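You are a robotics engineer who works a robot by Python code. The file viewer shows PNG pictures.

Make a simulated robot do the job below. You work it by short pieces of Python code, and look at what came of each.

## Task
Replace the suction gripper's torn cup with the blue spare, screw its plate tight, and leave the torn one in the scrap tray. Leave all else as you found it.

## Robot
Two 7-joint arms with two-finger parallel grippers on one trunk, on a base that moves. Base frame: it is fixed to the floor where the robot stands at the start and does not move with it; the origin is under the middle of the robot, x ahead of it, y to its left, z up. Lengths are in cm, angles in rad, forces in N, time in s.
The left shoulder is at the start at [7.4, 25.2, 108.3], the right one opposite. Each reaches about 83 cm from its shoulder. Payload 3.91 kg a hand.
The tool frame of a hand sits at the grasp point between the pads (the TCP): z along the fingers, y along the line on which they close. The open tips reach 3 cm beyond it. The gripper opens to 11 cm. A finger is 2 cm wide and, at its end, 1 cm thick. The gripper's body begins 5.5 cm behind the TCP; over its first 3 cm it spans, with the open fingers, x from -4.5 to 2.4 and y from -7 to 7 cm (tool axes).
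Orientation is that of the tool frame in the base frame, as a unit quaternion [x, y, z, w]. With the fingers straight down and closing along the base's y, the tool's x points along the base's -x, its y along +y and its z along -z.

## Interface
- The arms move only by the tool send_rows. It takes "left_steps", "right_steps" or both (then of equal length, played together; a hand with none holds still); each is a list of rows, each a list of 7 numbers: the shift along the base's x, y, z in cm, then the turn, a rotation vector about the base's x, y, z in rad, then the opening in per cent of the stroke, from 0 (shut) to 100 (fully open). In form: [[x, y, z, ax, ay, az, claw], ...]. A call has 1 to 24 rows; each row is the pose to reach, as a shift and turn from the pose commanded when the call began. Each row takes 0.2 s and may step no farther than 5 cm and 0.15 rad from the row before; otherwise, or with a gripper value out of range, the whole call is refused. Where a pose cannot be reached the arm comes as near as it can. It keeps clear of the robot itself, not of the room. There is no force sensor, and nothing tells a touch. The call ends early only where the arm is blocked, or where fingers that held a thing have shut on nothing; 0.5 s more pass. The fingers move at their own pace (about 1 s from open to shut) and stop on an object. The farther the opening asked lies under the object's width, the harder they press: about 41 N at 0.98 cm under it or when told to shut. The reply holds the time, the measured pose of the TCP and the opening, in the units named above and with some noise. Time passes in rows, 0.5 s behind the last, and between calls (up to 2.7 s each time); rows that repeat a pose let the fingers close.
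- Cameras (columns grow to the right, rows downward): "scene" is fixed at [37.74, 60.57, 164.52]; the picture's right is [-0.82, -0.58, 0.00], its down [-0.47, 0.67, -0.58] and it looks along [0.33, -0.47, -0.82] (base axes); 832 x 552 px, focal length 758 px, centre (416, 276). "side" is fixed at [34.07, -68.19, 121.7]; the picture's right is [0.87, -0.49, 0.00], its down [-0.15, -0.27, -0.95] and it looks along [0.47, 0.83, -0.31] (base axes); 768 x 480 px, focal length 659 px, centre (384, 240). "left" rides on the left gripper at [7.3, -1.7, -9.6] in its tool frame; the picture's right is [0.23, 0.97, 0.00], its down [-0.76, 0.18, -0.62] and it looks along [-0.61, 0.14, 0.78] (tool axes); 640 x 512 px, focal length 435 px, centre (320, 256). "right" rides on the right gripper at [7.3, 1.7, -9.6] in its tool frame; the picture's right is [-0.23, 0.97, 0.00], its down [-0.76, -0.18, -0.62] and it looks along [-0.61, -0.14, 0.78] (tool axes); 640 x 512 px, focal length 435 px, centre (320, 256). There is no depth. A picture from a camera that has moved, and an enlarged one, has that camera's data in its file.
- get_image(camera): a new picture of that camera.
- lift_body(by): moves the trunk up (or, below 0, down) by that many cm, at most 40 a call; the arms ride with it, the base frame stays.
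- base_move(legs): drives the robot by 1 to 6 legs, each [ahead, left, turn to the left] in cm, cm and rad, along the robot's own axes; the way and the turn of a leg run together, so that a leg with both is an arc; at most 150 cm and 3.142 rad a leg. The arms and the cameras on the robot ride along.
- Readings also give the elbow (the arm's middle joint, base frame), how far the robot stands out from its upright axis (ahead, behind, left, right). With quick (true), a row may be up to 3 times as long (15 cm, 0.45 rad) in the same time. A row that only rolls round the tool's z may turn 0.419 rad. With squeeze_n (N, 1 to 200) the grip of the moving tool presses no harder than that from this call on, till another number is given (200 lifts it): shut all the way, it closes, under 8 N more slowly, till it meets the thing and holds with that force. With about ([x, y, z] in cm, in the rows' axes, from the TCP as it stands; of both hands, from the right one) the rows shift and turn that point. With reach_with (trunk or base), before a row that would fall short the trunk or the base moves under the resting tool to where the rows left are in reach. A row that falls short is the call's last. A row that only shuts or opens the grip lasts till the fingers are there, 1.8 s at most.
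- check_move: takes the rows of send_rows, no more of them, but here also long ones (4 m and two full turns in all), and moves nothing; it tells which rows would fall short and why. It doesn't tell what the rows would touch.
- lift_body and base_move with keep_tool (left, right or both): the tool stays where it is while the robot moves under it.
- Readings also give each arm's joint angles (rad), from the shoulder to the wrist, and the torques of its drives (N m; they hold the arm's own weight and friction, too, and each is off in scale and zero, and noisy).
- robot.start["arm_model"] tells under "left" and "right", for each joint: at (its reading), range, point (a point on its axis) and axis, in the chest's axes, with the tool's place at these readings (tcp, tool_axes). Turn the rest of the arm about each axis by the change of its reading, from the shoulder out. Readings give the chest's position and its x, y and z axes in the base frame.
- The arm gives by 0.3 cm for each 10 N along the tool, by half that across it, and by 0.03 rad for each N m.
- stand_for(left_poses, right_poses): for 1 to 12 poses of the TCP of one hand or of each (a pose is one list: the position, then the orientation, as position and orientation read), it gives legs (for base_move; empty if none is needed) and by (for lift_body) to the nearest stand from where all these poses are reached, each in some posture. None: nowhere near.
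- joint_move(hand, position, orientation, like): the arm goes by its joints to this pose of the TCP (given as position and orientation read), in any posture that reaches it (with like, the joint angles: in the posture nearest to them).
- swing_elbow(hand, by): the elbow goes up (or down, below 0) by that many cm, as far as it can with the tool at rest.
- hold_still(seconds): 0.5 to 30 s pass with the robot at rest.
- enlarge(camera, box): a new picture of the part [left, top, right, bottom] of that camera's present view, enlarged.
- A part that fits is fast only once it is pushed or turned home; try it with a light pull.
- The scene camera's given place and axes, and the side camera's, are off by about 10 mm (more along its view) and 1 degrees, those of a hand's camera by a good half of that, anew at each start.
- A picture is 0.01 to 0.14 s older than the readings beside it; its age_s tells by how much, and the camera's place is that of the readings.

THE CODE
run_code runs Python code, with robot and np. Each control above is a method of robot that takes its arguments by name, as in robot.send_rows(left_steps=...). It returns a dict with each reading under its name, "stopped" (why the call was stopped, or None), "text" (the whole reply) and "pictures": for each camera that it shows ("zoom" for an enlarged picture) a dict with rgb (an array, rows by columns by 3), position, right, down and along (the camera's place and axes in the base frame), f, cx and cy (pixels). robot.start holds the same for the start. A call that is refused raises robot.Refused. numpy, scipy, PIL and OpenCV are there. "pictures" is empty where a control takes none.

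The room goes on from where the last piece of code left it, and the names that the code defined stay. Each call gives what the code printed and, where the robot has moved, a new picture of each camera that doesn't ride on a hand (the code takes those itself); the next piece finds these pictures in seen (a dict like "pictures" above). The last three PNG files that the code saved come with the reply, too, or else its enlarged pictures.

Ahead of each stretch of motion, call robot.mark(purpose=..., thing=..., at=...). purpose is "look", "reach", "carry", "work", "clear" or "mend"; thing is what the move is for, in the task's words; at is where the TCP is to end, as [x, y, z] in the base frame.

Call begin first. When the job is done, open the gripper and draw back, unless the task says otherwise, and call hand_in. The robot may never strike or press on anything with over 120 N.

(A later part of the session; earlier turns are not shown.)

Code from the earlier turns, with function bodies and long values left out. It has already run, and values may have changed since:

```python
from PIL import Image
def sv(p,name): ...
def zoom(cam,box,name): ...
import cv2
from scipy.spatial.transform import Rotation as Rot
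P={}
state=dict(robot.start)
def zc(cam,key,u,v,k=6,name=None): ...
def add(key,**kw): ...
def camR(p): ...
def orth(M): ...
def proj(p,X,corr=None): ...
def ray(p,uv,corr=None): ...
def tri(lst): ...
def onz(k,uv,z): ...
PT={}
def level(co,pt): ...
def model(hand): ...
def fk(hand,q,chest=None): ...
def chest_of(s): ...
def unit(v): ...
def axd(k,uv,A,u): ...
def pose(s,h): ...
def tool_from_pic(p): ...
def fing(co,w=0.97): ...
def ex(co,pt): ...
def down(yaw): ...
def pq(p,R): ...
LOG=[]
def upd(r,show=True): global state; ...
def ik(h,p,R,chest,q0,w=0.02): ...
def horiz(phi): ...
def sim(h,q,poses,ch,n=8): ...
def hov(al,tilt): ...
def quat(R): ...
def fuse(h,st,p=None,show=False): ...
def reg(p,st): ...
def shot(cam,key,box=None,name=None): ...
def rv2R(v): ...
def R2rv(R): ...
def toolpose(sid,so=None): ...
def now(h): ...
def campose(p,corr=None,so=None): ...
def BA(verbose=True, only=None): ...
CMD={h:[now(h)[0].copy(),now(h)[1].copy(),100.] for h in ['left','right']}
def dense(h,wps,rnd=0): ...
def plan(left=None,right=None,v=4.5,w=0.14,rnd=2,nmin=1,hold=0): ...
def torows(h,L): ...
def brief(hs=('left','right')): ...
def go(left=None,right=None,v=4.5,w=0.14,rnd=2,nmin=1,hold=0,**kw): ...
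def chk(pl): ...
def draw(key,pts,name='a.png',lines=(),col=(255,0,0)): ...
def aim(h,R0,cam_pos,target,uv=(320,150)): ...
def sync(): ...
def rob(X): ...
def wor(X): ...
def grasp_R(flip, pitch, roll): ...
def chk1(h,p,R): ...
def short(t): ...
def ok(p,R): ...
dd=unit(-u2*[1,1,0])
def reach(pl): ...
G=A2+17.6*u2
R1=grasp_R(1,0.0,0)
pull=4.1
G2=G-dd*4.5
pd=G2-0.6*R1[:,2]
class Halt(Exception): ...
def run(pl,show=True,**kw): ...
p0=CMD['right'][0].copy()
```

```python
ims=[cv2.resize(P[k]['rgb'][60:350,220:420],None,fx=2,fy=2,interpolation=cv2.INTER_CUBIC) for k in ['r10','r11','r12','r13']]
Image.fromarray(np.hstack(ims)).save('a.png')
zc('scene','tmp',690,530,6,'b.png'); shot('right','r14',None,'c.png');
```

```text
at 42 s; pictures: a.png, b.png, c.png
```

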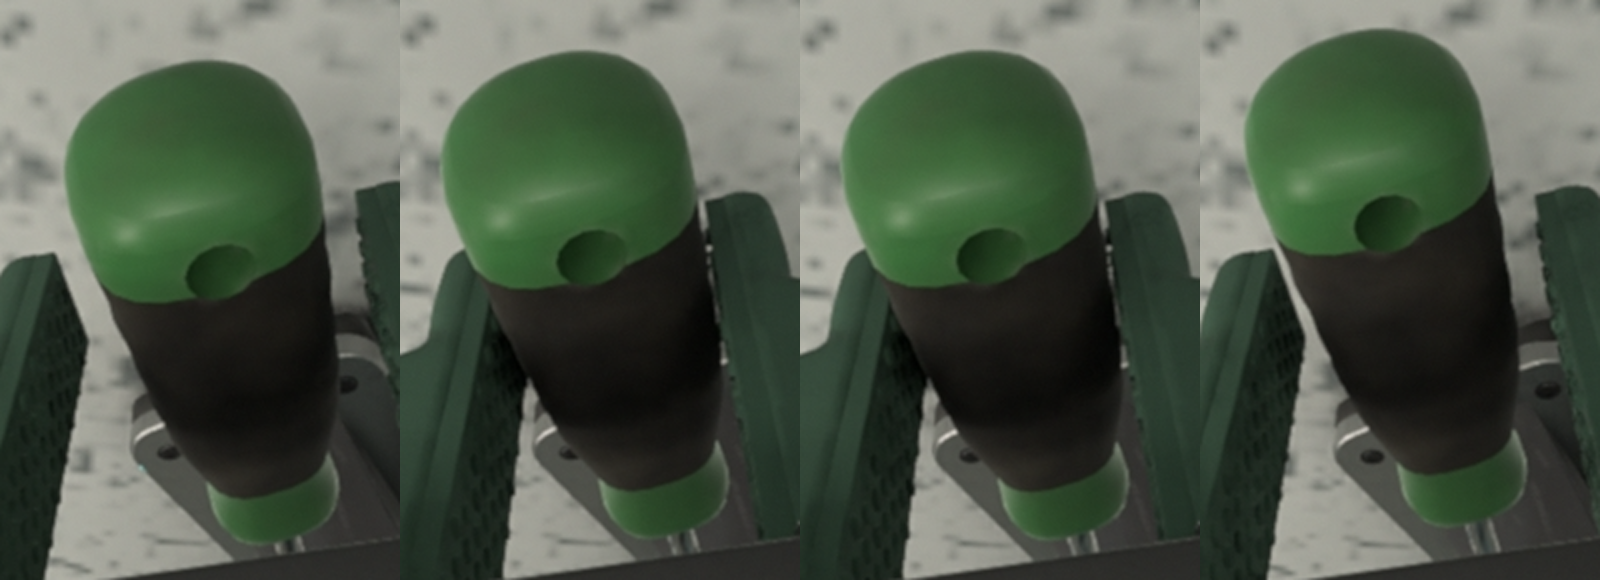

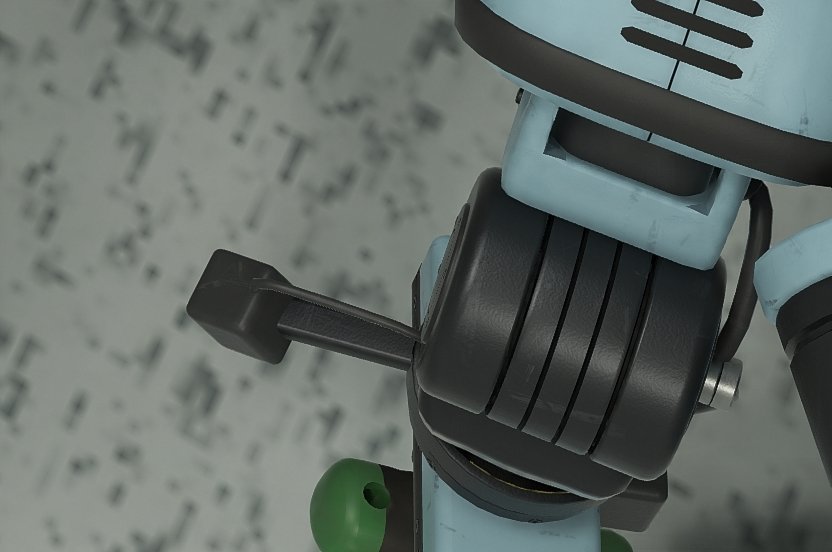

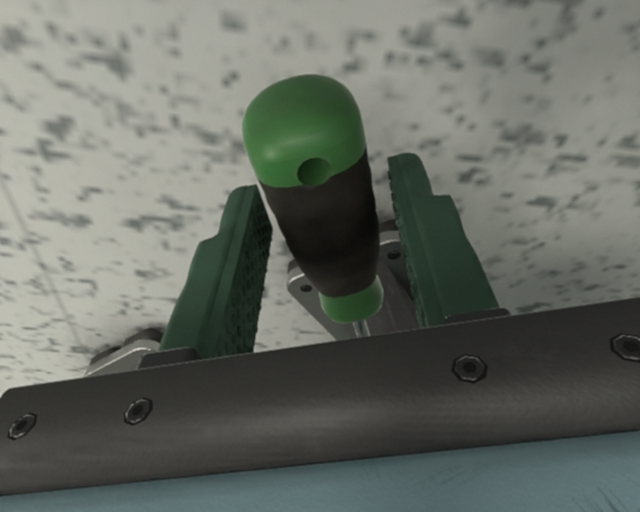

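```python
h2=tri([('tmp',(376,495)),('r14',(314,171.5))]); print(h2,rob(h2),proj('tmp',h2),proj('r14',h2))
print(tri([('r9',(287,231)),('r10',(330.5,196))]))
for k,uv,w in [('r10',(330.5,196),129),('r11',(316,188.5),126),('r13',(314,171.5),123)]:
    t,d=ray(k,uv); print(k,t,d,t+d*np.linalg.norm(h2-t)*123/w)
print(now('right')[0],fk('right',state['right_joint angles'],chest_of(state))[0],state['right_position'],tool_from_pic('r14')[0])
```

```text
[17.929 -2.864 12.318] [ 23.188 -17.801  12.318] [378.247 493.517] [311.439 169.092]
[17.976 -3.381 13.555]
r10 [24.015 -1.731 21.372] [-0.604 -0.164 -0.78 ] [17.693 -3.449 13.22 ]
r11 [24.004 -1.815 21.417] [-0.598 -0.126 -0.792] [17.592 -3.166 12.921]
r13 [24.211 -1.634 21.363] [-0.57  -0.117 -0.813] [17.893 -2.936 12.353]
[15.448 -3.788 12.528] [15.495 -3.748 12.448] [15.43, -3.91, 12.64] [15.418 -3.704 12.496]
at 42 s; pictures: none, as the robot has not moved
```

```python
robot.mark(purpose='mend',thing='screwdriver',at=[float(x) for x in pd])
go(right=[(None,None,0)],squeeze_n=10)
shot('right','r15',None,'a.png')
go(right=[(p0+[0,0,0.1]-dd*0.3,None,0),(p0-dd*2.3+[0,0,0.1],None,0)],v=1.2,rnd=0)
shot('right','r16',None,'b.png');zc('scene','s16',680,530,6,'c.png');
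```

```text
right t=43.5 [15.49 -3.79 12.55] err [ 0.04 -0.01  0.02] [-0.5 -0.9 -0.2] w 3.29 q [ 0.73  0.41 -1.17  1.22 -2.78  0.86  1.3 ] tq [1.95, 0.07, -0.47, 4.91, 0.0, 0.15, 0.2]
right t=44.7 [17.45 -2.77 12.54] err [-0.09  0.08 -0.09] [-0.9 -0.2 -0.4] w 3.29 q [ 0.78  0.42 -1.19  1.2  -2.72  0.86  1.28] tq [3.02, -0.44, -0.03, 4.89, 0.01, 0.12, 0.22]
at 45 s; pictures: scene, side, a.png, b.png, c.png
```

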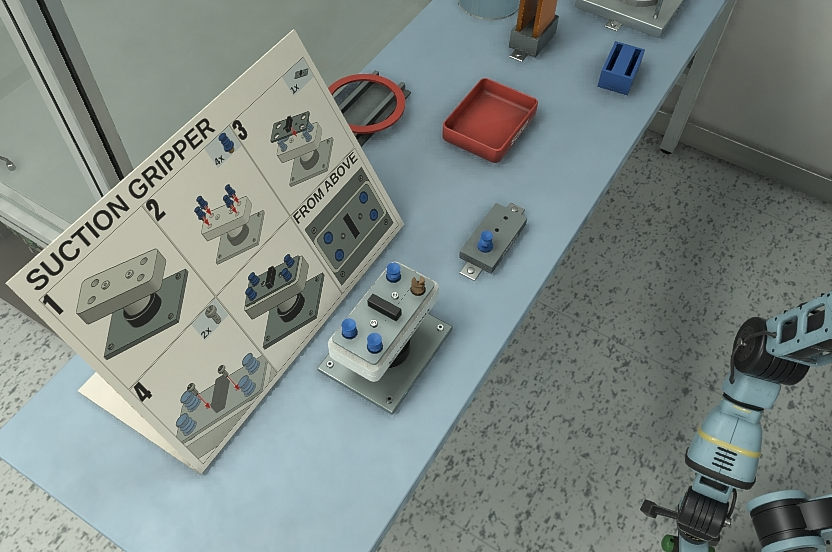

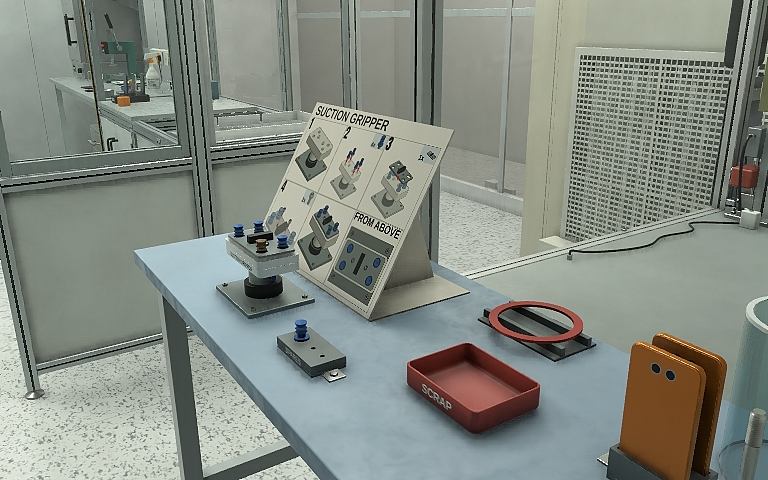

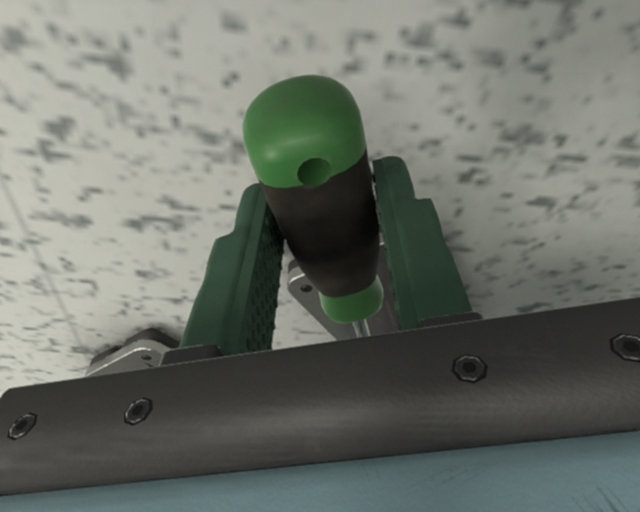

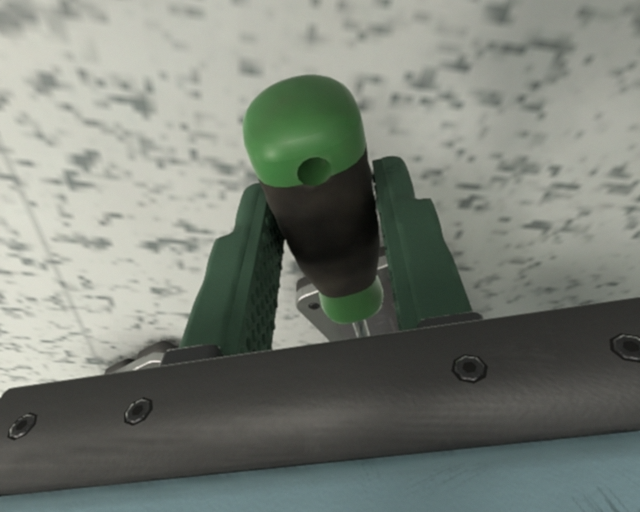

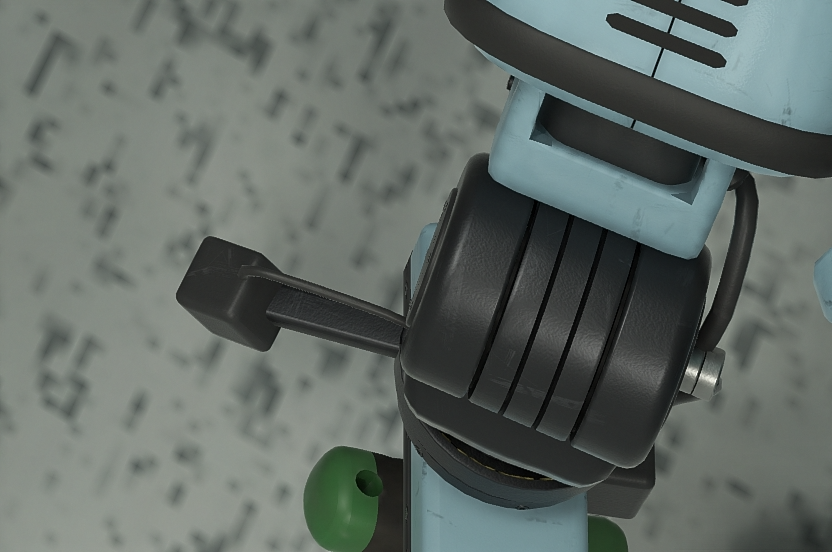

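```python
t,R=now('right')
def atdepth(k,uv,dep):
    Rc,tc=campose(P[k]); p=P[k]; return tc+Rc@np.array([(uv[0]-p['cx'])/p['f'],(uv[1]-p['cy'])/p['f'],1])*dep
for w in [3.15,3.3,3.4]: X=atdepth('r16',(304,130),w*435.2/123); print(R.T@(X-t),X)
for w in [2.5,2.6]: X=atdepth('r16',(351,297),w*435.2/64); print(R.T@(X-t),X)
X=tri([('s16',(369,483.5)),('r16',(314,171.5))]);print('hole',R.T@(X-t),X)
```

```text
[3.326 0.128 0.701] [20.413 -1.571 11.364]
[3.128 0.057 1.212] [20.137 -1.617 10.887]
[2.995 0.01  1.552] [19.953 -1.647 10.57 ]
[-4.267  0.011  2.296] [13.304 -4.645 10.885]
[-4.738 -0.053  2.789] [12.788 -4.807 10.465]
hole [ 2.577  0.201 -0.136] [19.878 -1.893 12.3  ]
at 45 s; pictures: none, as the robot has not moved
```

```python
def green(k):
    im=P[k]['rgb'].astype(float); m=((im[...,1]-im[...,2])/(im[...,1]+5)>0.24)&((im[...,1]-im[...,0])/(im[...,1]+5)>0.2)&(im[...,0]>im[...,2]-2)
    n,lab,st,ce=cv2.connectedComponentsWithStats(cv2.morphologyEx(m.astype(np.uint8),cv2.MORPH_OPEN,np.ones((3,3))))
    return [(int(st[i,4]),ce[i].round(1).tolist()) for i in range(1,n) if st[i,4]>500]
def shift(k0,k1,box):
    a=cv2.cvtColor(P[k0]['rgb'],cv2.COLOR_RGB2GRAY).astype(np.float32); b=cv2.cvtColor(P[k1]['rgb'],cv2.COLOR_RGB2GRAY).astype(np.float32)
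    x0,y0,x1,y1=box; res=cv2.matchTemplate(b,a[y0:y1,x0:x1],cv2.TM_CCOEFF_NORMED); _,mx,_,(x,y)=cv2.minMaxLoc(res)
    def sub(m,c,p): return 0.5*(m-p)/(m-2*c+p)
    try: dx=sub(res[y,x-1],res[y,x],res[y,x+1]); dy=sub(res[y-1,x],res[y,x],res[y+1,x])
    except IndexError: dx=dy=0
    return round(float(x+dx-x0),2),round(float(y+dy-y0),2),round(mx,2)
robot.mark(purpose='mend',thing='screwdriver',at=[float(x) for x in wor([35,-20,60])])
go(right=[(None,None,0)],squeeze_n=25)
shot('right','r17',None,'a.png'); print(shift('r16','r17',(275,145,350,200)),shift('r16','r17',(328,280,376,315)))
if abs(shift('r16','r17',(275,145,350,200))[1])<1.5:
    go(right=[(CMD['right'][0]-dd*4+[0,0,3],None,0)],v=2)
    shot('right','r18',None,'b.png'); print(shift('r16','r18',(275,145,350,200)),shift('r16','r18',(328,280,376,315)))
```

```text
right t=45.3 [17.46 -2.76 12.64] err [-0.09  0.09  0.01] [ 0.4 -1.1  0. ] w 3.23 q [ 0.78  0.42 -1.18  1.2  -2.72  0.87  1.28] tq [2.24, 0.49, -0.19, 5.06, 0.02, 0.13, 0.22]
(0.02, -0.02, 1.0) (0.06, 0.01, 1.0)
right t=46.7 [21.24 -1.13 15.71] err [0.04 0.08 0.08] [ 0.6 -2.2  0.2] w 3.23 q [ 0.83  0.49 -1.16  1.33 -2.65  0.96  1.24] tq [4.13, 0.87, 0.4, 5.44, 0.02, 0.22, 0.23]
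(0.04, 0.02, 1.0) (0.11, 0.0, 1.0)
at 47 s; pictures: scene, side, a.png, b.png
```

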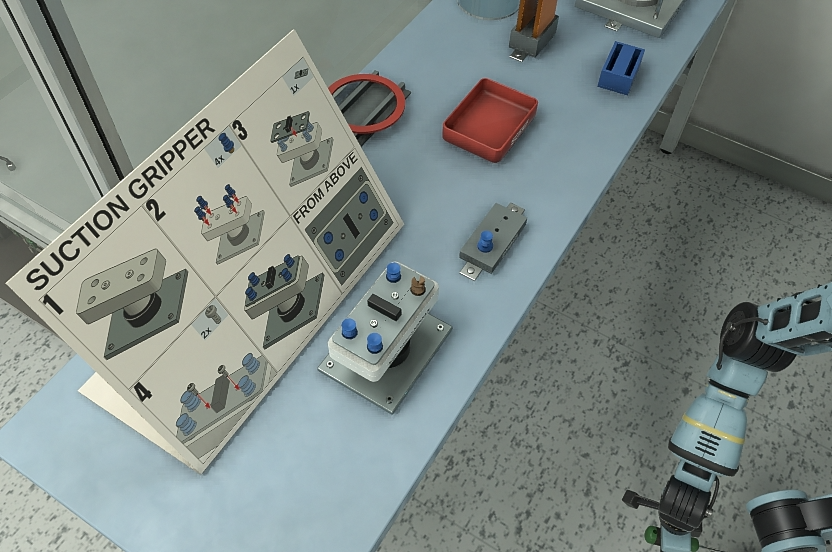

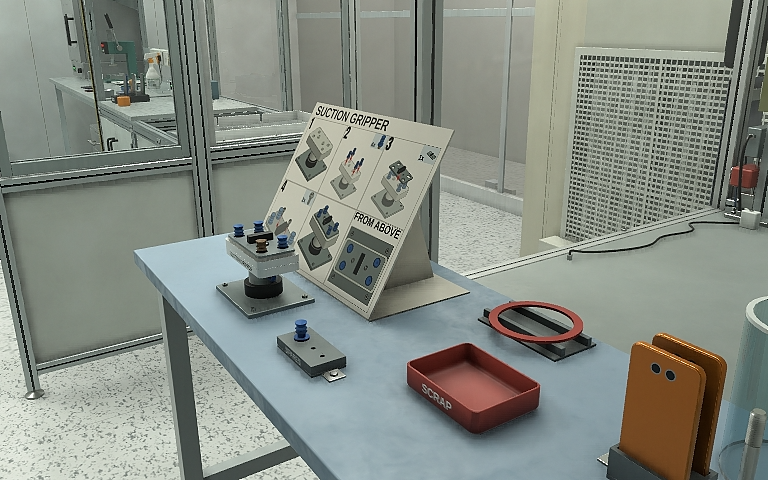

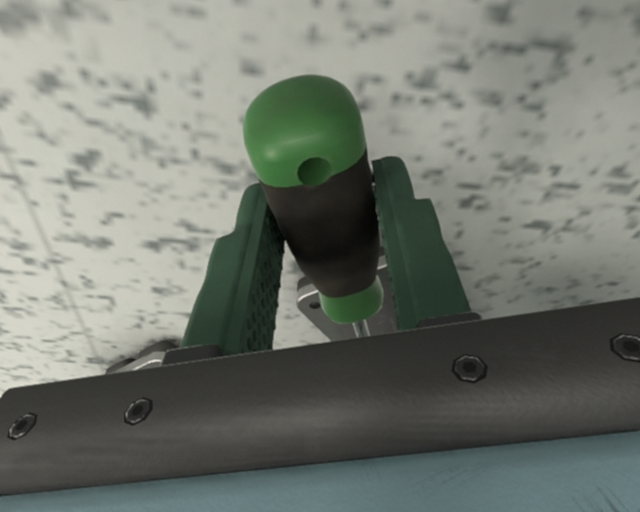

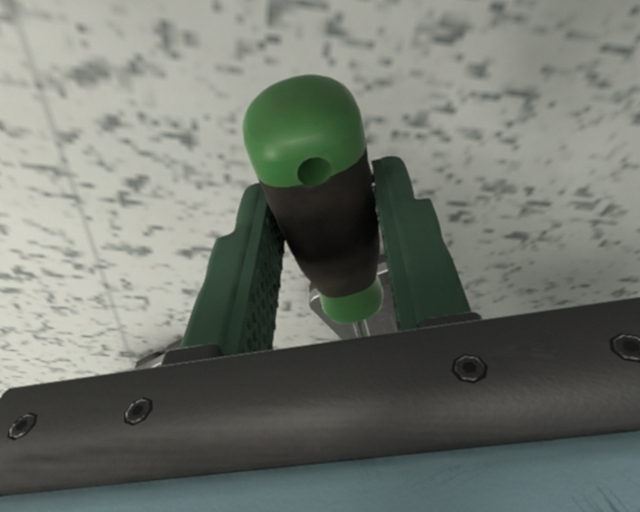

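```python
hb=state['robot x, y, heading'][2]
pl_=plan(right=[(wor([34,-29,26]),down(hb-1.9),0)]); chk(pl_)
run(pl_)
shot('right','r19',None,'a.png'); sh=shift('r16','r19',(275,145,350,200)); print(sh)
if abs(sh[0])+abs(sh[1])<1.5:
    r=upd(robot.lift_body(by=33)); sync()
    shot('right','r20',None,'b.png'); print(shift('r16','r20',(275,145,350,200)))
```

```text
13 every row is in reach
right t=49.8 [33.44 -3.37 26.04] err [-0.04  0.06  0.04] [-2.9  1.6 -5.8] w 3.23 q [ 1.23  0.91 -1.56  1.74 -2.52  0.93 -0.07] tq [6.41, 5.74, 2.34, 4.56, -0.11, 0.06, 0.26]
(0.5, -0.32, 0.92)
time_s: 54.4
left_position: [-5.84, 34.96, 100.07]
left_orientation: [0.148, 0.975, -0.099, -0.135]
left_gripper_width: 5.39
left_joint angles: [1.442, 0.948, -1.073, 2.224, 1.7, -2.011, 0.213]
left_joint torques: [15.11, 3.77, 7.91, 1.15, 0.39, -0.25, 0.01]
left_elbow: [-29.02, 47.33, 111.12]
right_position: [33.3, -3.48, 58.97]
right_orientation: [0.537, 0.844, 0.0, 0.0]
right_gripper_width: 3.23
right_joint angles: [0.768, 0.768, -1.283, 1.496, -2.395, 1.002, -0.382]
right_joint torques: [8.4, 5.2, 3.22, 4.71, 0.0, 0.05, 0.26]
right_elbow: [33.07, -28.33, 96.48]
trunk travel left (down, up): [-45.5, 5.9]
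robot x, y, heading: [-11.12, -6.14, 0.767]
stands out: [43.7, 28.0, 58.0, 53.8]
chest position: [-9.05, -4.21, 120.44]
chest axes: [[0.6738, 0.6561, -0.3399], [-0.6976, 0.7165, 0.0], [0.2435, 0.2371, 0.9405]]
(1.05, -0.23, 0.88)
at 54 s; pictures: scene, side, a.png, b.png
```

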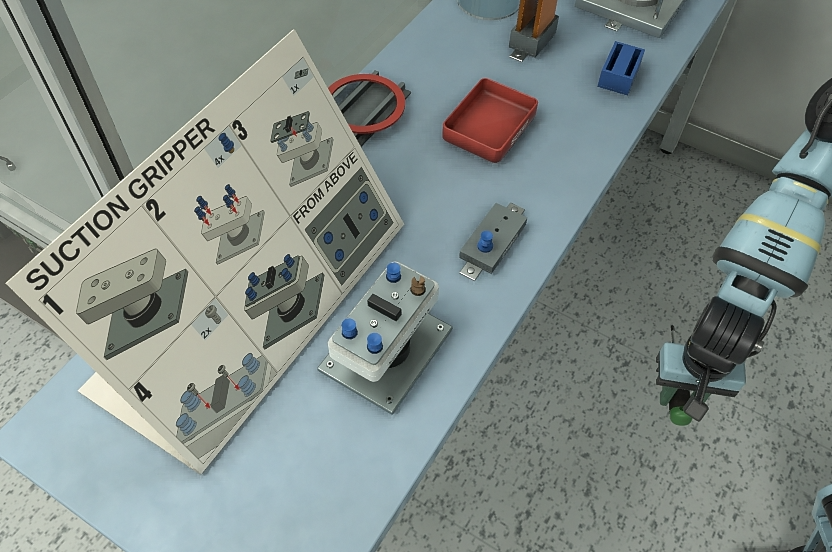

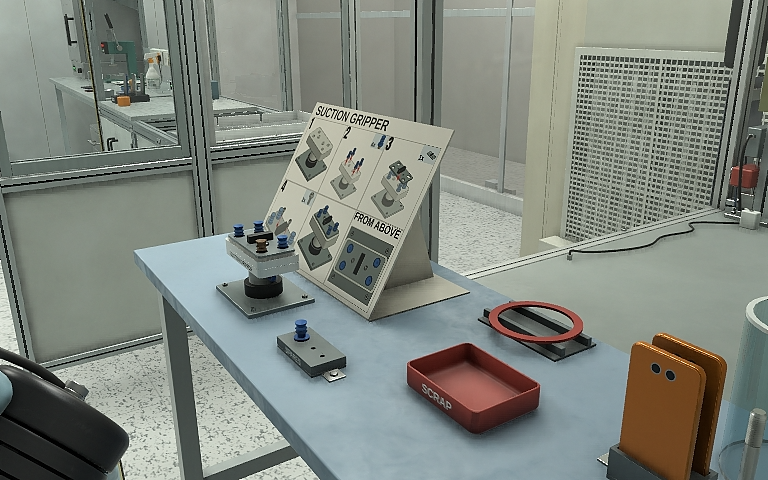

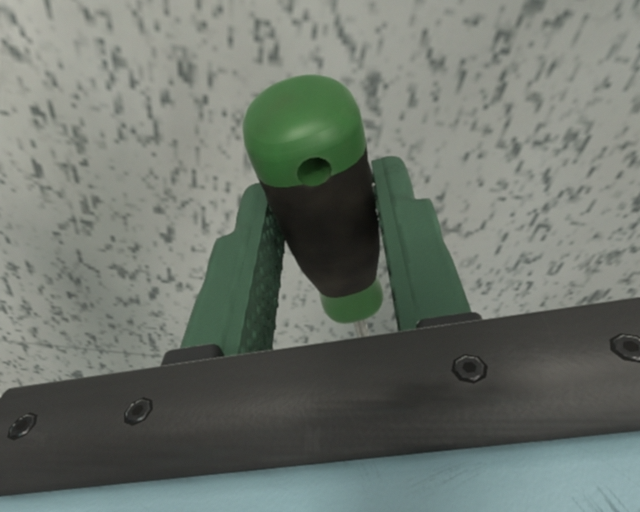

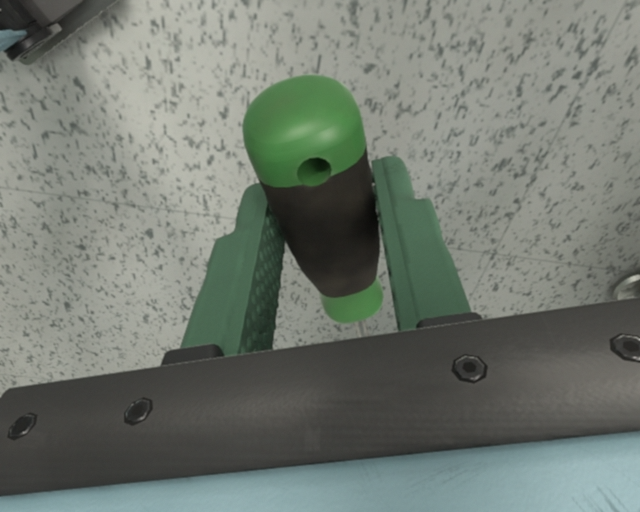

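```python
Rb=Rot.from_euler('z',hb).as_matrix()
FL=np.diag([-1.,-1,1])
Rr=Rb@hov(-0.65,0.72)[0]@FL; Rl=Rb@hov(-0.65,0.82)[1]; Ph=wor([40,-12,104])
Pl=Ph+Rr@np.array([1,0,1.76])
pl_=plan(right=[(Ph,Rr,0)],left=[(Pl-15*Rl[:,2]+Rb@[2,3,0],Rl,50)]); chk(pl_)
robot.mark(purpose='carry',thing='screwdriver',at=[67,1,104])
run(pl_)
shot('right','r21',None,'a.png'); sh=shift('r20','r21',(275,145,350,200)); print(sh)
if abs(sh[0])+abs(sh[1])<2.5:
    r=upd(robot.base_move(legs=[[43.5,3.55,-0.767]])); sync()
shot('right','r22',None,'a.png');shot('left','l22',None,'b.png');
```

```text
13 every row is in reach
left t=57.4 [ 13.39  15.06 114.33] err [ 0.09 -0.05  0.03] [ 1.  -0.9  2. ] w 5.39 q [ 2.03  0.32 -1.31  2.46  1.12 -1.61 -0.11] tq [15.25, 1.1, 7.77, -2.23, -0.79, 0.16, -0.05]
right t=57.4 [ 25.93  13.01 103.99] err [-0.08  0.03 -0.01] [-4.6  2.1 -4.1] w 3.23 q [ 1.47  0.62 -1.    1.76 -1.15  1.79 -1.29] tq [15.29, 0.28, 5.66, 2.84, 0.52, -0.21, 0.23]
(0.0, 0.49, 0.96)
time_s: 60.7
left_position: [58.95, 11.75, 114.35]
left_orientation: [0.831, 0.418, 0.163, 0.329]
left_gripper_width: 5.39
left_joint angles: [2.032, 0.314, -1.307, 2.457, 1.121, -1.611, -0.105]
left_joint torques: [15.46, 0.3, 7.4, -2.23, -0.7, 0.06, 0.0]
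left_elbow: [63.24, 46.44, 124.39]
right_position: [66.67, 1.68, 104.07]
right_orientation: [0.296, 0.888, 0.11, -0.335]
right_gripper_width: 3.23
right_joint angles: [1.47, 0.614, -0.998, 1.758, -1.152, 1.791, -1.292]
right_joint torques: [15.89, 0.06, 5.79, 2.87, 0.55, -0.15, 0.21]
right_elbow: [58.21, -28.61, 109.06]
trunk travel left (down, up): [-45.4, 6.0]
robot x, y, heading: [26.8, 13.35, 0.013]
stands out: [55.9, 28.0, 40.3, 50.2]
chest position: [29.43, 13.33, 120.44]
chest axes: [[0.9403, 0.0116, -0.3402], [-0.0123, 0.9999, 0.0], [0.3402, 0.0042, 0.9404]]
at 61 s; pictures: scene, side, a.png, b.png
```

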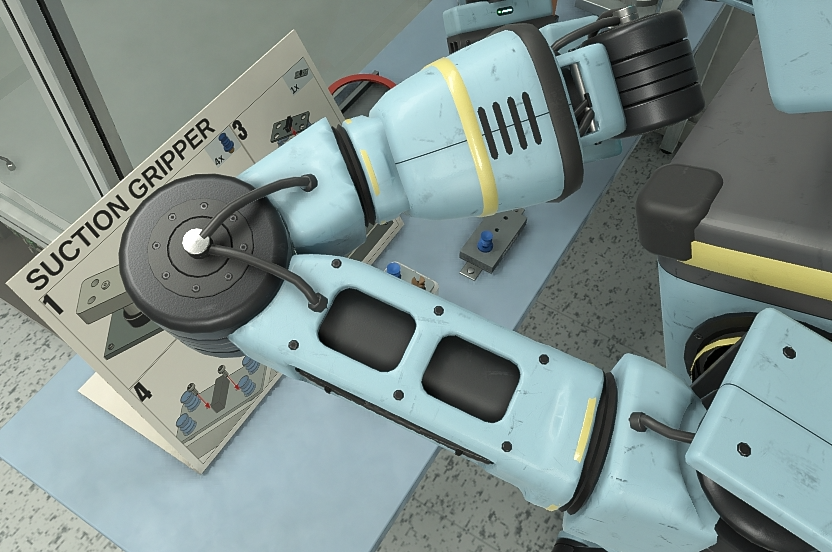

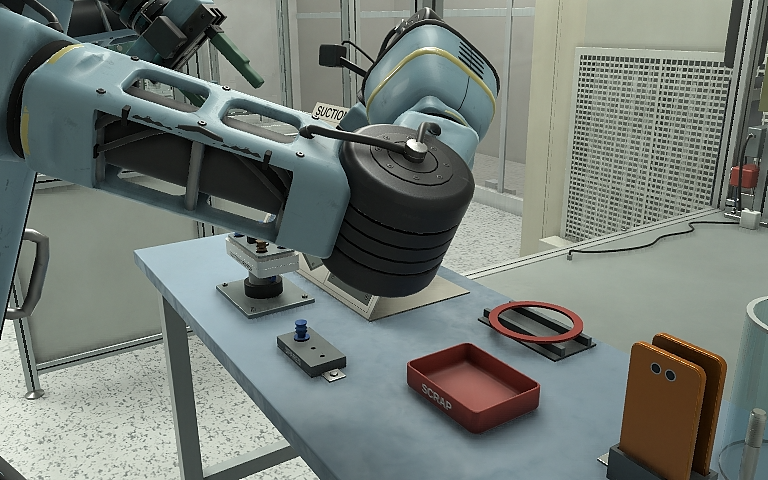

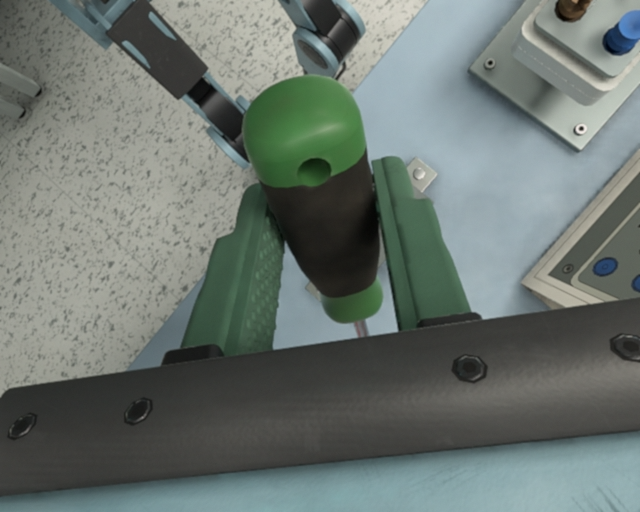

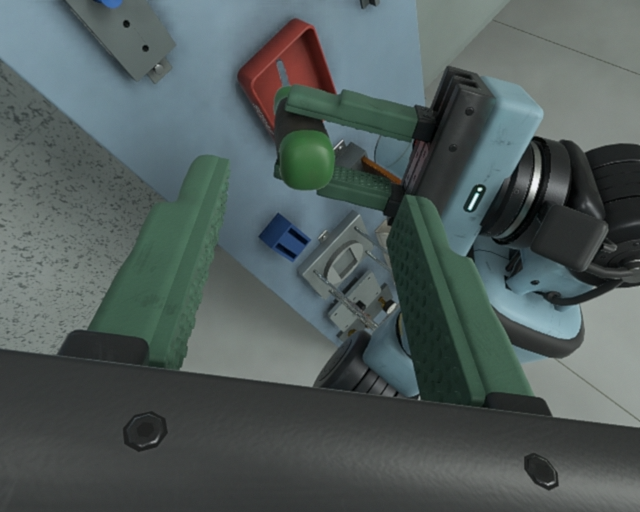

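```python
zc('left','l22_d',300,125,3.2,'a.png')
t,R=now('right')
def onplane(k,uv,p0,n):
    o,d=ray(k,uv); return o+d*((p0-o)@n)/(d@n)
for uv in [(279,61),(306.5,160)]:
    print(R.T@(onplane('l22',uv,t,R[:,1])-t))
print(R.T@(tri([('l22',(306.5,160)),('r22',(304,125))])-t))
dr=R@unit([-1,0,0.1]); y=-R@unit([0.1,0,1]); Rl=np.array([np.cross(y,dr),y,dr]).T; C0=t+R@[0,0,1.86]
for b in [4.5,3,1]:
    chk(plan(left=[(C0-9*dr,Rl,48),(C0-b*dr,Rl,45),(C0-(b-0.02)*dr,Rl,29)],rnd=0,hold=1))
```

```text
[-14.505  -0.      5.406]
[ 2.93  -0.     1.082]
[3.296 0.139 1.081]
6 every row is in reach
6 every row is in reach
7 every row is in reach
at 61 s; pictures: scene, side, a.png
```

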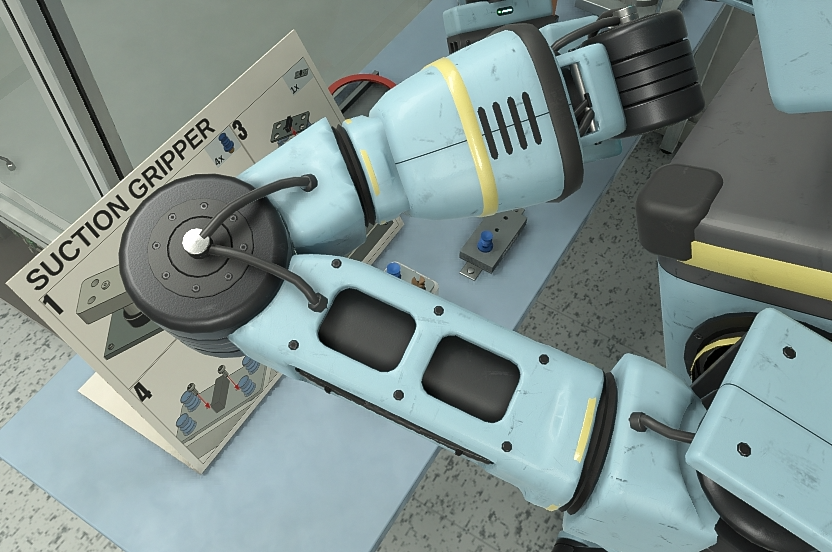

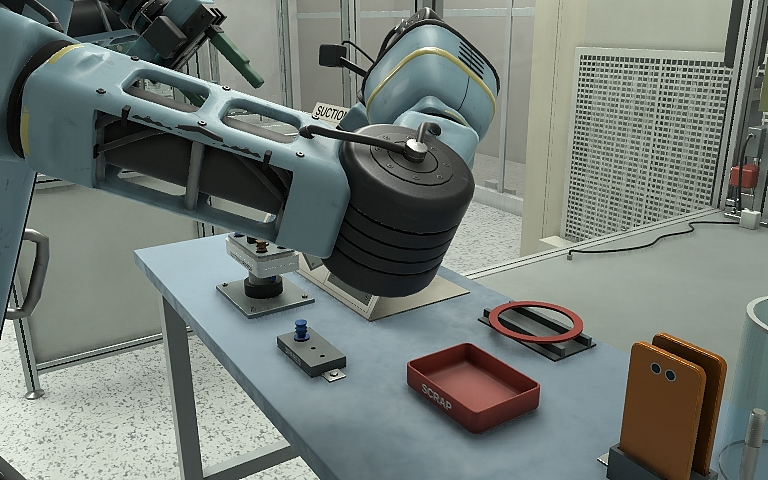

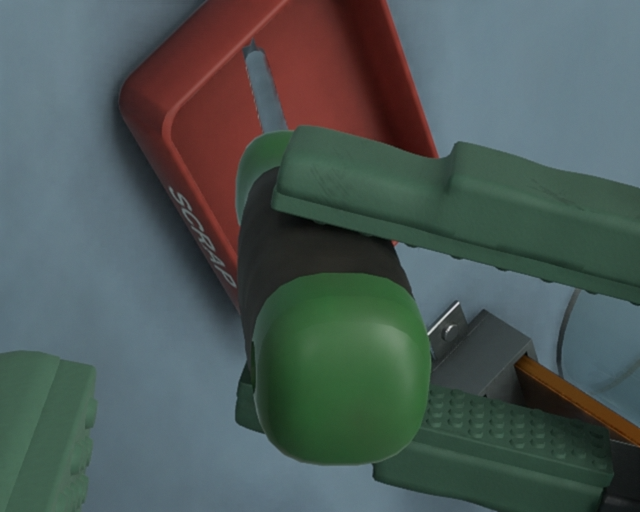

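```python
Xs=[R.T@(onplane('l22_d',uv,t,R[:,1])-t) for uv in [(250,44),(275,132),(343,368)]]; print(Xs)
sl=0.245
dr=R@unit([-1,0,sl]); y=-R@unit([sl,0,1]); Rl=np.array([np.cross(y,dr),y,dr]).T; C0=t+R@[0,0,1.83]
chk(plan(left=[(C0-9*dr,Rl,48),(C0-1*dr,Rl,45),(C0-0.98*dr,Rl,29)],rnd=0,hold=1,v=2))
robot.mark(purpose='reach',thing='screwdriver',at=[float(x) for x in C0-dr])
go(left=[(C0-11*dr,Rl,48),(C0-7.8*dr,Rl,46)],v=3)
shot('left','l23',None,'a.png');shot('right','r23',None,'b.png');
```

```text
[array([-15.109,  -0.   ,   5.58 ]), array([-8.424,  0.   ,  3.904]), array([2.909, 0.   , 1.045])]
11 every row is in reach
left t=62.1 [ 62.1    5.01 108.87] err [ 0.01 -0.09 -0.09] [0.2 0.7 2.7] w 5.11 q [ 1.96  0.13 -1.44  2.17  1.08 -1.54 -0.2 ] tq [16.87, 0.58, 8.81, -0.78, -0.61, 0.13, 0.01]
at 62 s; pictures: scene, side, a.png, b.png
```

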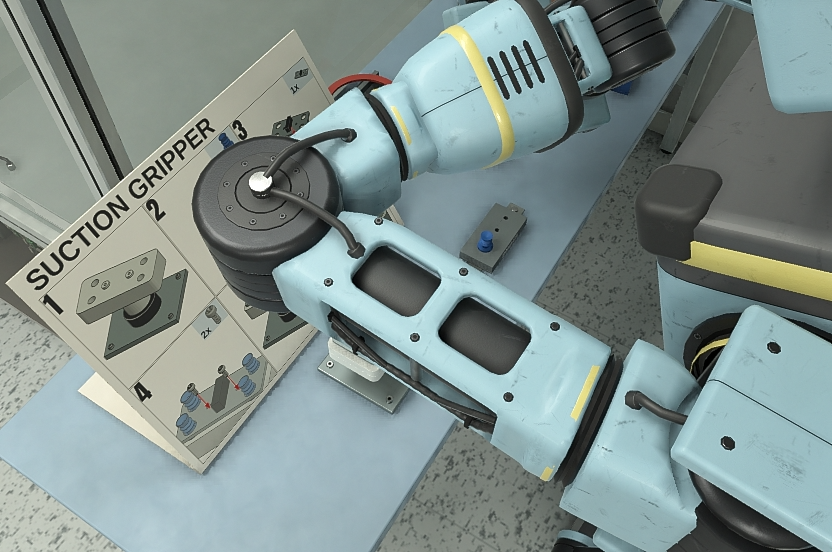

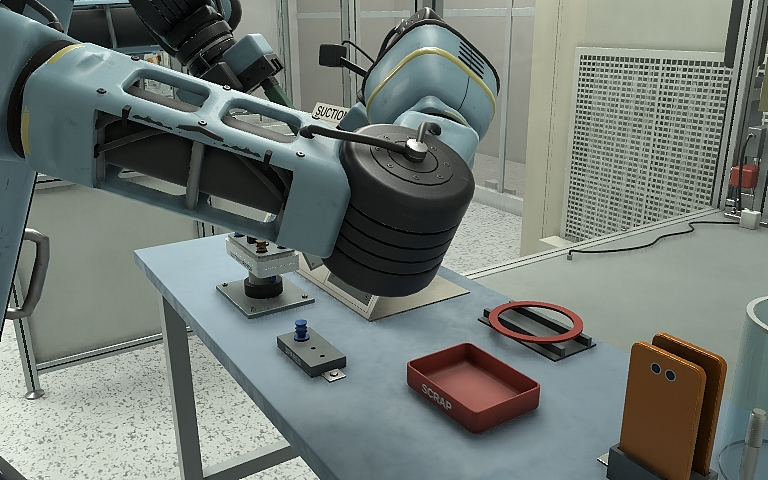

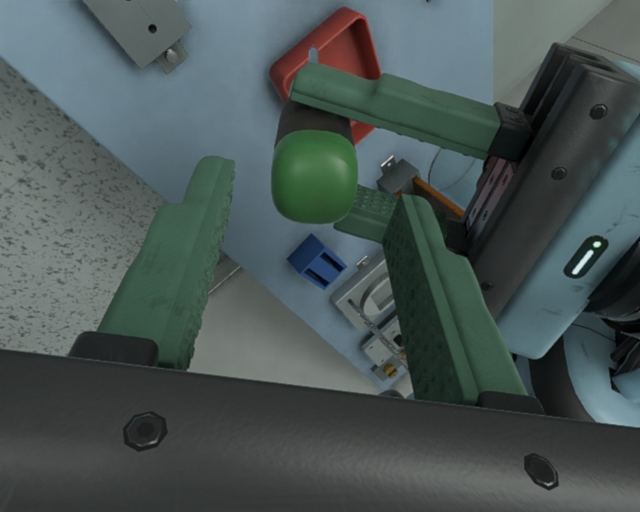

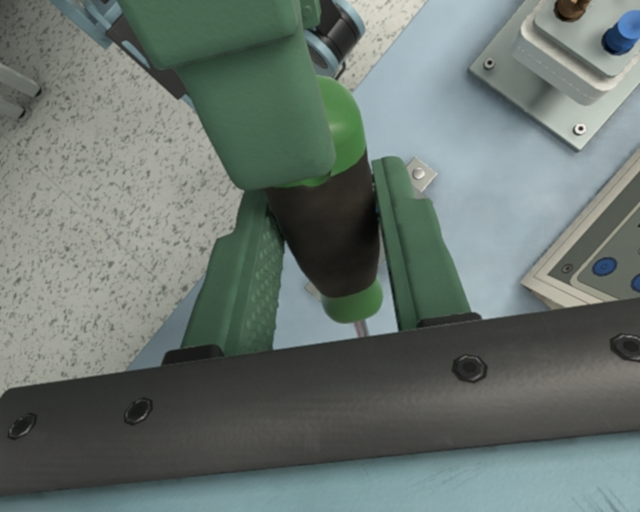

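```python
tl,RL=now('left'); t,R=now('right')
def T(h,pts): 
    t,R=now(h); return np.array(pts,float)@R.T+t
draw('r23',[],'a.png',[T('left',[[1,2.56,-2],[1,2.56,3],[-1,2.56,3],[-1,2.56,-2]]),T('left',[[1,3.56,0],[1,3.56,3],[-1,3.56,3],[-1,3.56,0]]),T('left',[[1,2.56,3],[1,2.56,10],[-1,2.56,10],[-1,2.56,3]])])
draw('l23',T('left',[[0,0,z] for z in (4.8,24)]),'b.png',[T('right',[[1,s*1.62,-3],[1,s*1.62,3],[-1,s*1.62,3],[-1,s*1.62,-3]]) for s in(1,-1)])
print(RL.T@(tri([('l23',(314.5,177)),('l22_d',(343,368))])-tl),RL.T@(onplane('l23',(313,47),t,R[:,1])-tl))
```

```text
[ 0.234 -0.011  4.34 ] [ 0.053  0.04  22.91 ]
at 62 s; pictures: a.png, b.png
```

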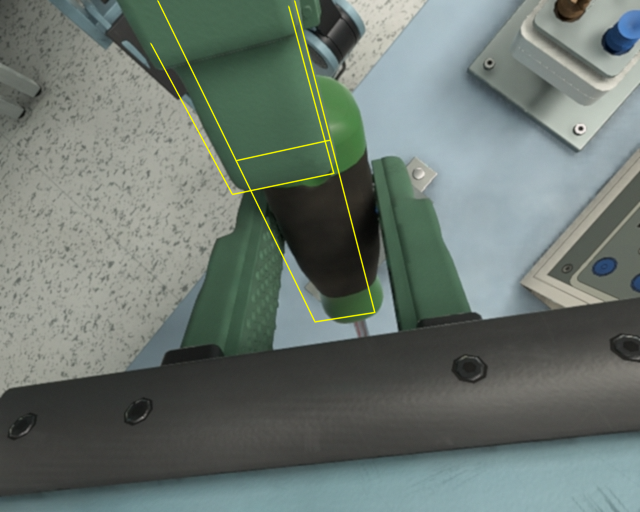

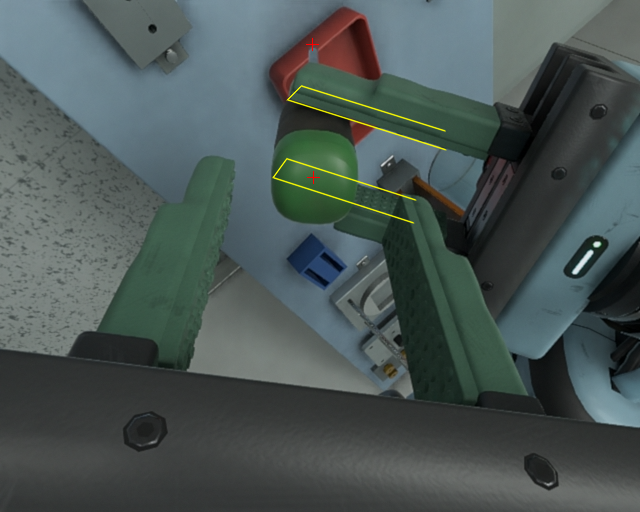

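```python
e=now('left')[0]-CMD['left'][0]
go(left=[(C0-0.9*dr-e,Rl,42)],v=2)
shot('right','r24',None,'a.png')
go(left=[(None,None,0)],squeeze_n=200); brief(['right'])
shot('left','l25',None,'b.png');shot('right','r25',None,'c.png');
```

```text
left t=63.7 [ 65.34   2.83 103.34] err [ 0.1   0.02 -0.06] [1.3 1.  1.1] w 4.52 q [ 1.86  0.1  -1.55  2.03  0.94 -1.44 -0.26] tq [17.32, 0.36, 9.61, -0.31, -0.51, 0.12, -0.02]
left t=64.7 [ 65.33   2.83 103.33] err [ 0.09  0.02 -0.07] [1.3 1.2 1.2] w 2.88 q [ 1.86  0.1  -1.55  2.03  0.94 -1.44 -0.26] tq [17.68, 0.07, 9.61, -0.25, -0.67, 0.28, -0.11]
right t=64.7 [ 66.68   1.68 103.94] err [ 0.05 -0.01 -0.01] [-0.   0.1 -0.2] w 3.23 q [ 1.47  0.61 -1.    1.76 -1.15  1.79 -1.29] tq [16.1, -0.13, 5.51, 2.8, 0.66, -0.1, 0.2]
at 65 s; pictures: scene, side, a.png, b.png, c.png
```

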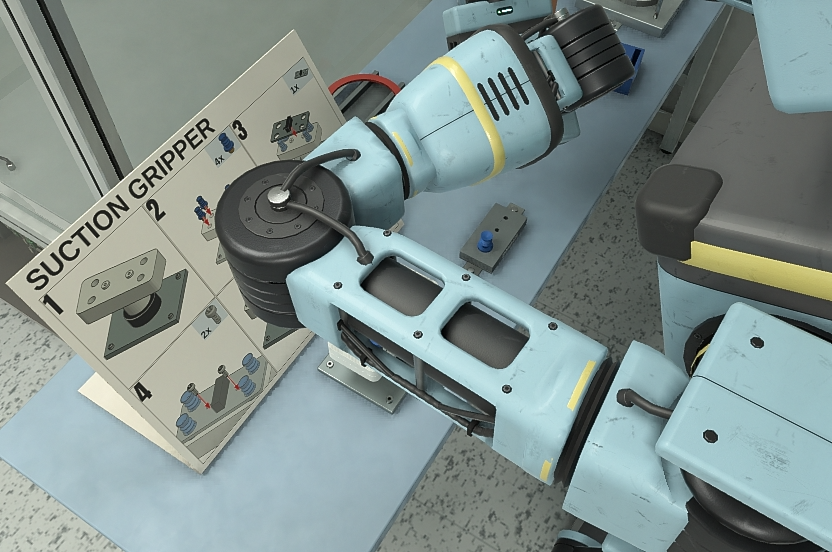

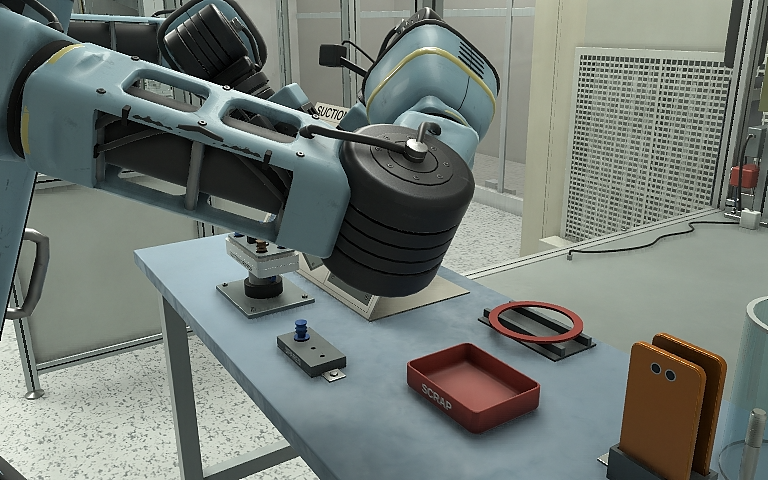

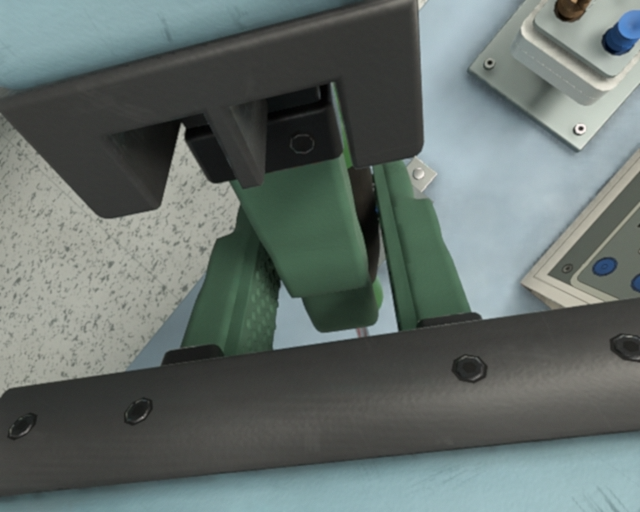

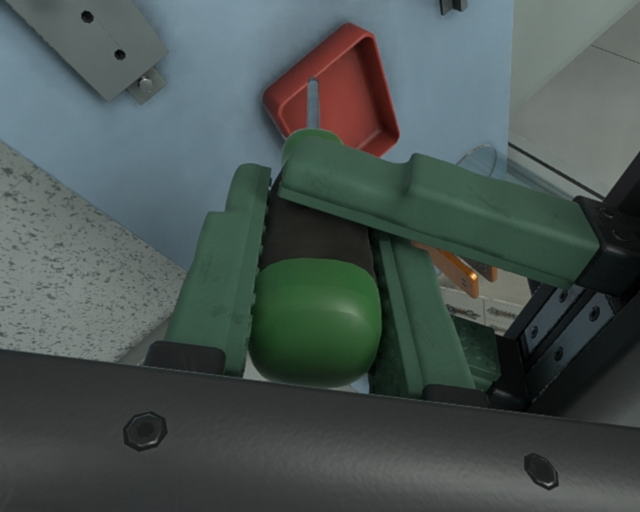

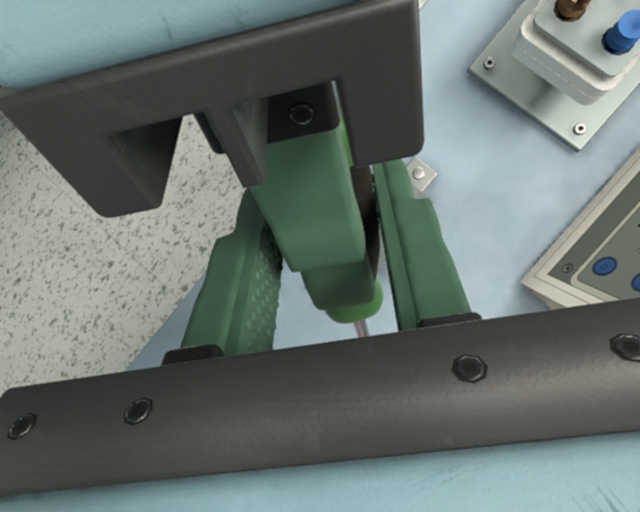

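```python
robot.mark(purpose='clear',thing='screwdriver',at=[float(x) for x in CMD['right'][0]-7*CMD['right'][1][:,2]])
go(right=[(None,None,55)],squeeze_n=200); brief(['left'])
shot('left','l26',None,'a.png'); print(shift('l25','l26',(262,240,372,300)),shift('l25','l26',(300,70,330,120)))
HAND={'left':[x.copy() for x in now('left')],'right':[x.copy() for x in now('right')]}
pO,RO=aim('right',down(0.7),np.array([58,-2,106.]),[66.8,25.6,91],(340,190)); print(pO,RO,pO-19*RO[:,2])
pr0,Rr0=CMD['right'][0].copy(),CMD['right'][1].copy()
sim('right',np.array(state['right_joint angles']),[(pr0-7*Rr0[:,2],Rr0),(pO,RO)],chest_of(state))
sim('left',np.array(state['left_joint angles']),[(PT['Sr']+[0,0,19.5],down(-2.3))],chest_of(state))
```

```text
right t=65.5 [ 66.67   1.75 103.99] err [0.03 0.06 0.04] [ 0.5 -0.2 -0.2] w 6.04 q [ 1.47  0.61 -1.    1.76 -1.15  1.79 -1.29] tq [15.51, -0.19, 5.48, 2.7, 0.52, -0.08, 0.2]
left t=65.5 [ 65.35   2.83 103.32] err [ 0.11  0.02 -0.08] [1.2 2.4 0.2] w 2.88 q [ 1.86  0.1  -1.55  2.03  0.94 -1.44 -0.26] tq [17.85, -0.41, 9.79, -0.09, -0.71, 0.19, -0.01]
(0.14, 0.02, 1.0) (-0.15, 0.02, 0.7)
[ 62.744   8.251 101.444] [[-0.535 -0.843 -0.062]
 [-0.685  0.389  0.616]
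 [-0.495  0.372 -0.785]] [ 63.917  -3.455 116.364]
right [ 70.337  -1.058 109.213] 0.0 [ 2.1   0.7  -1.72  1.6  -0.72  1.57 -1.62] 0.0 [ 59. -31. 124.]
right [ 62.744   8.251 101.444] 1.9 [ 1.6   0.79 -1.33  2.24 -1.57  1.07 -2.78] 0.0 [ 56. -33. 112.]
left [ 66.916  23.451 108.959] 0.62 [ 2.25  0.54 -1.69  2.    1.85 -1.5  -0.88] 0.0 [ 59.  53. 129.]
at 66 s; pictures: scene, side, a.png
```

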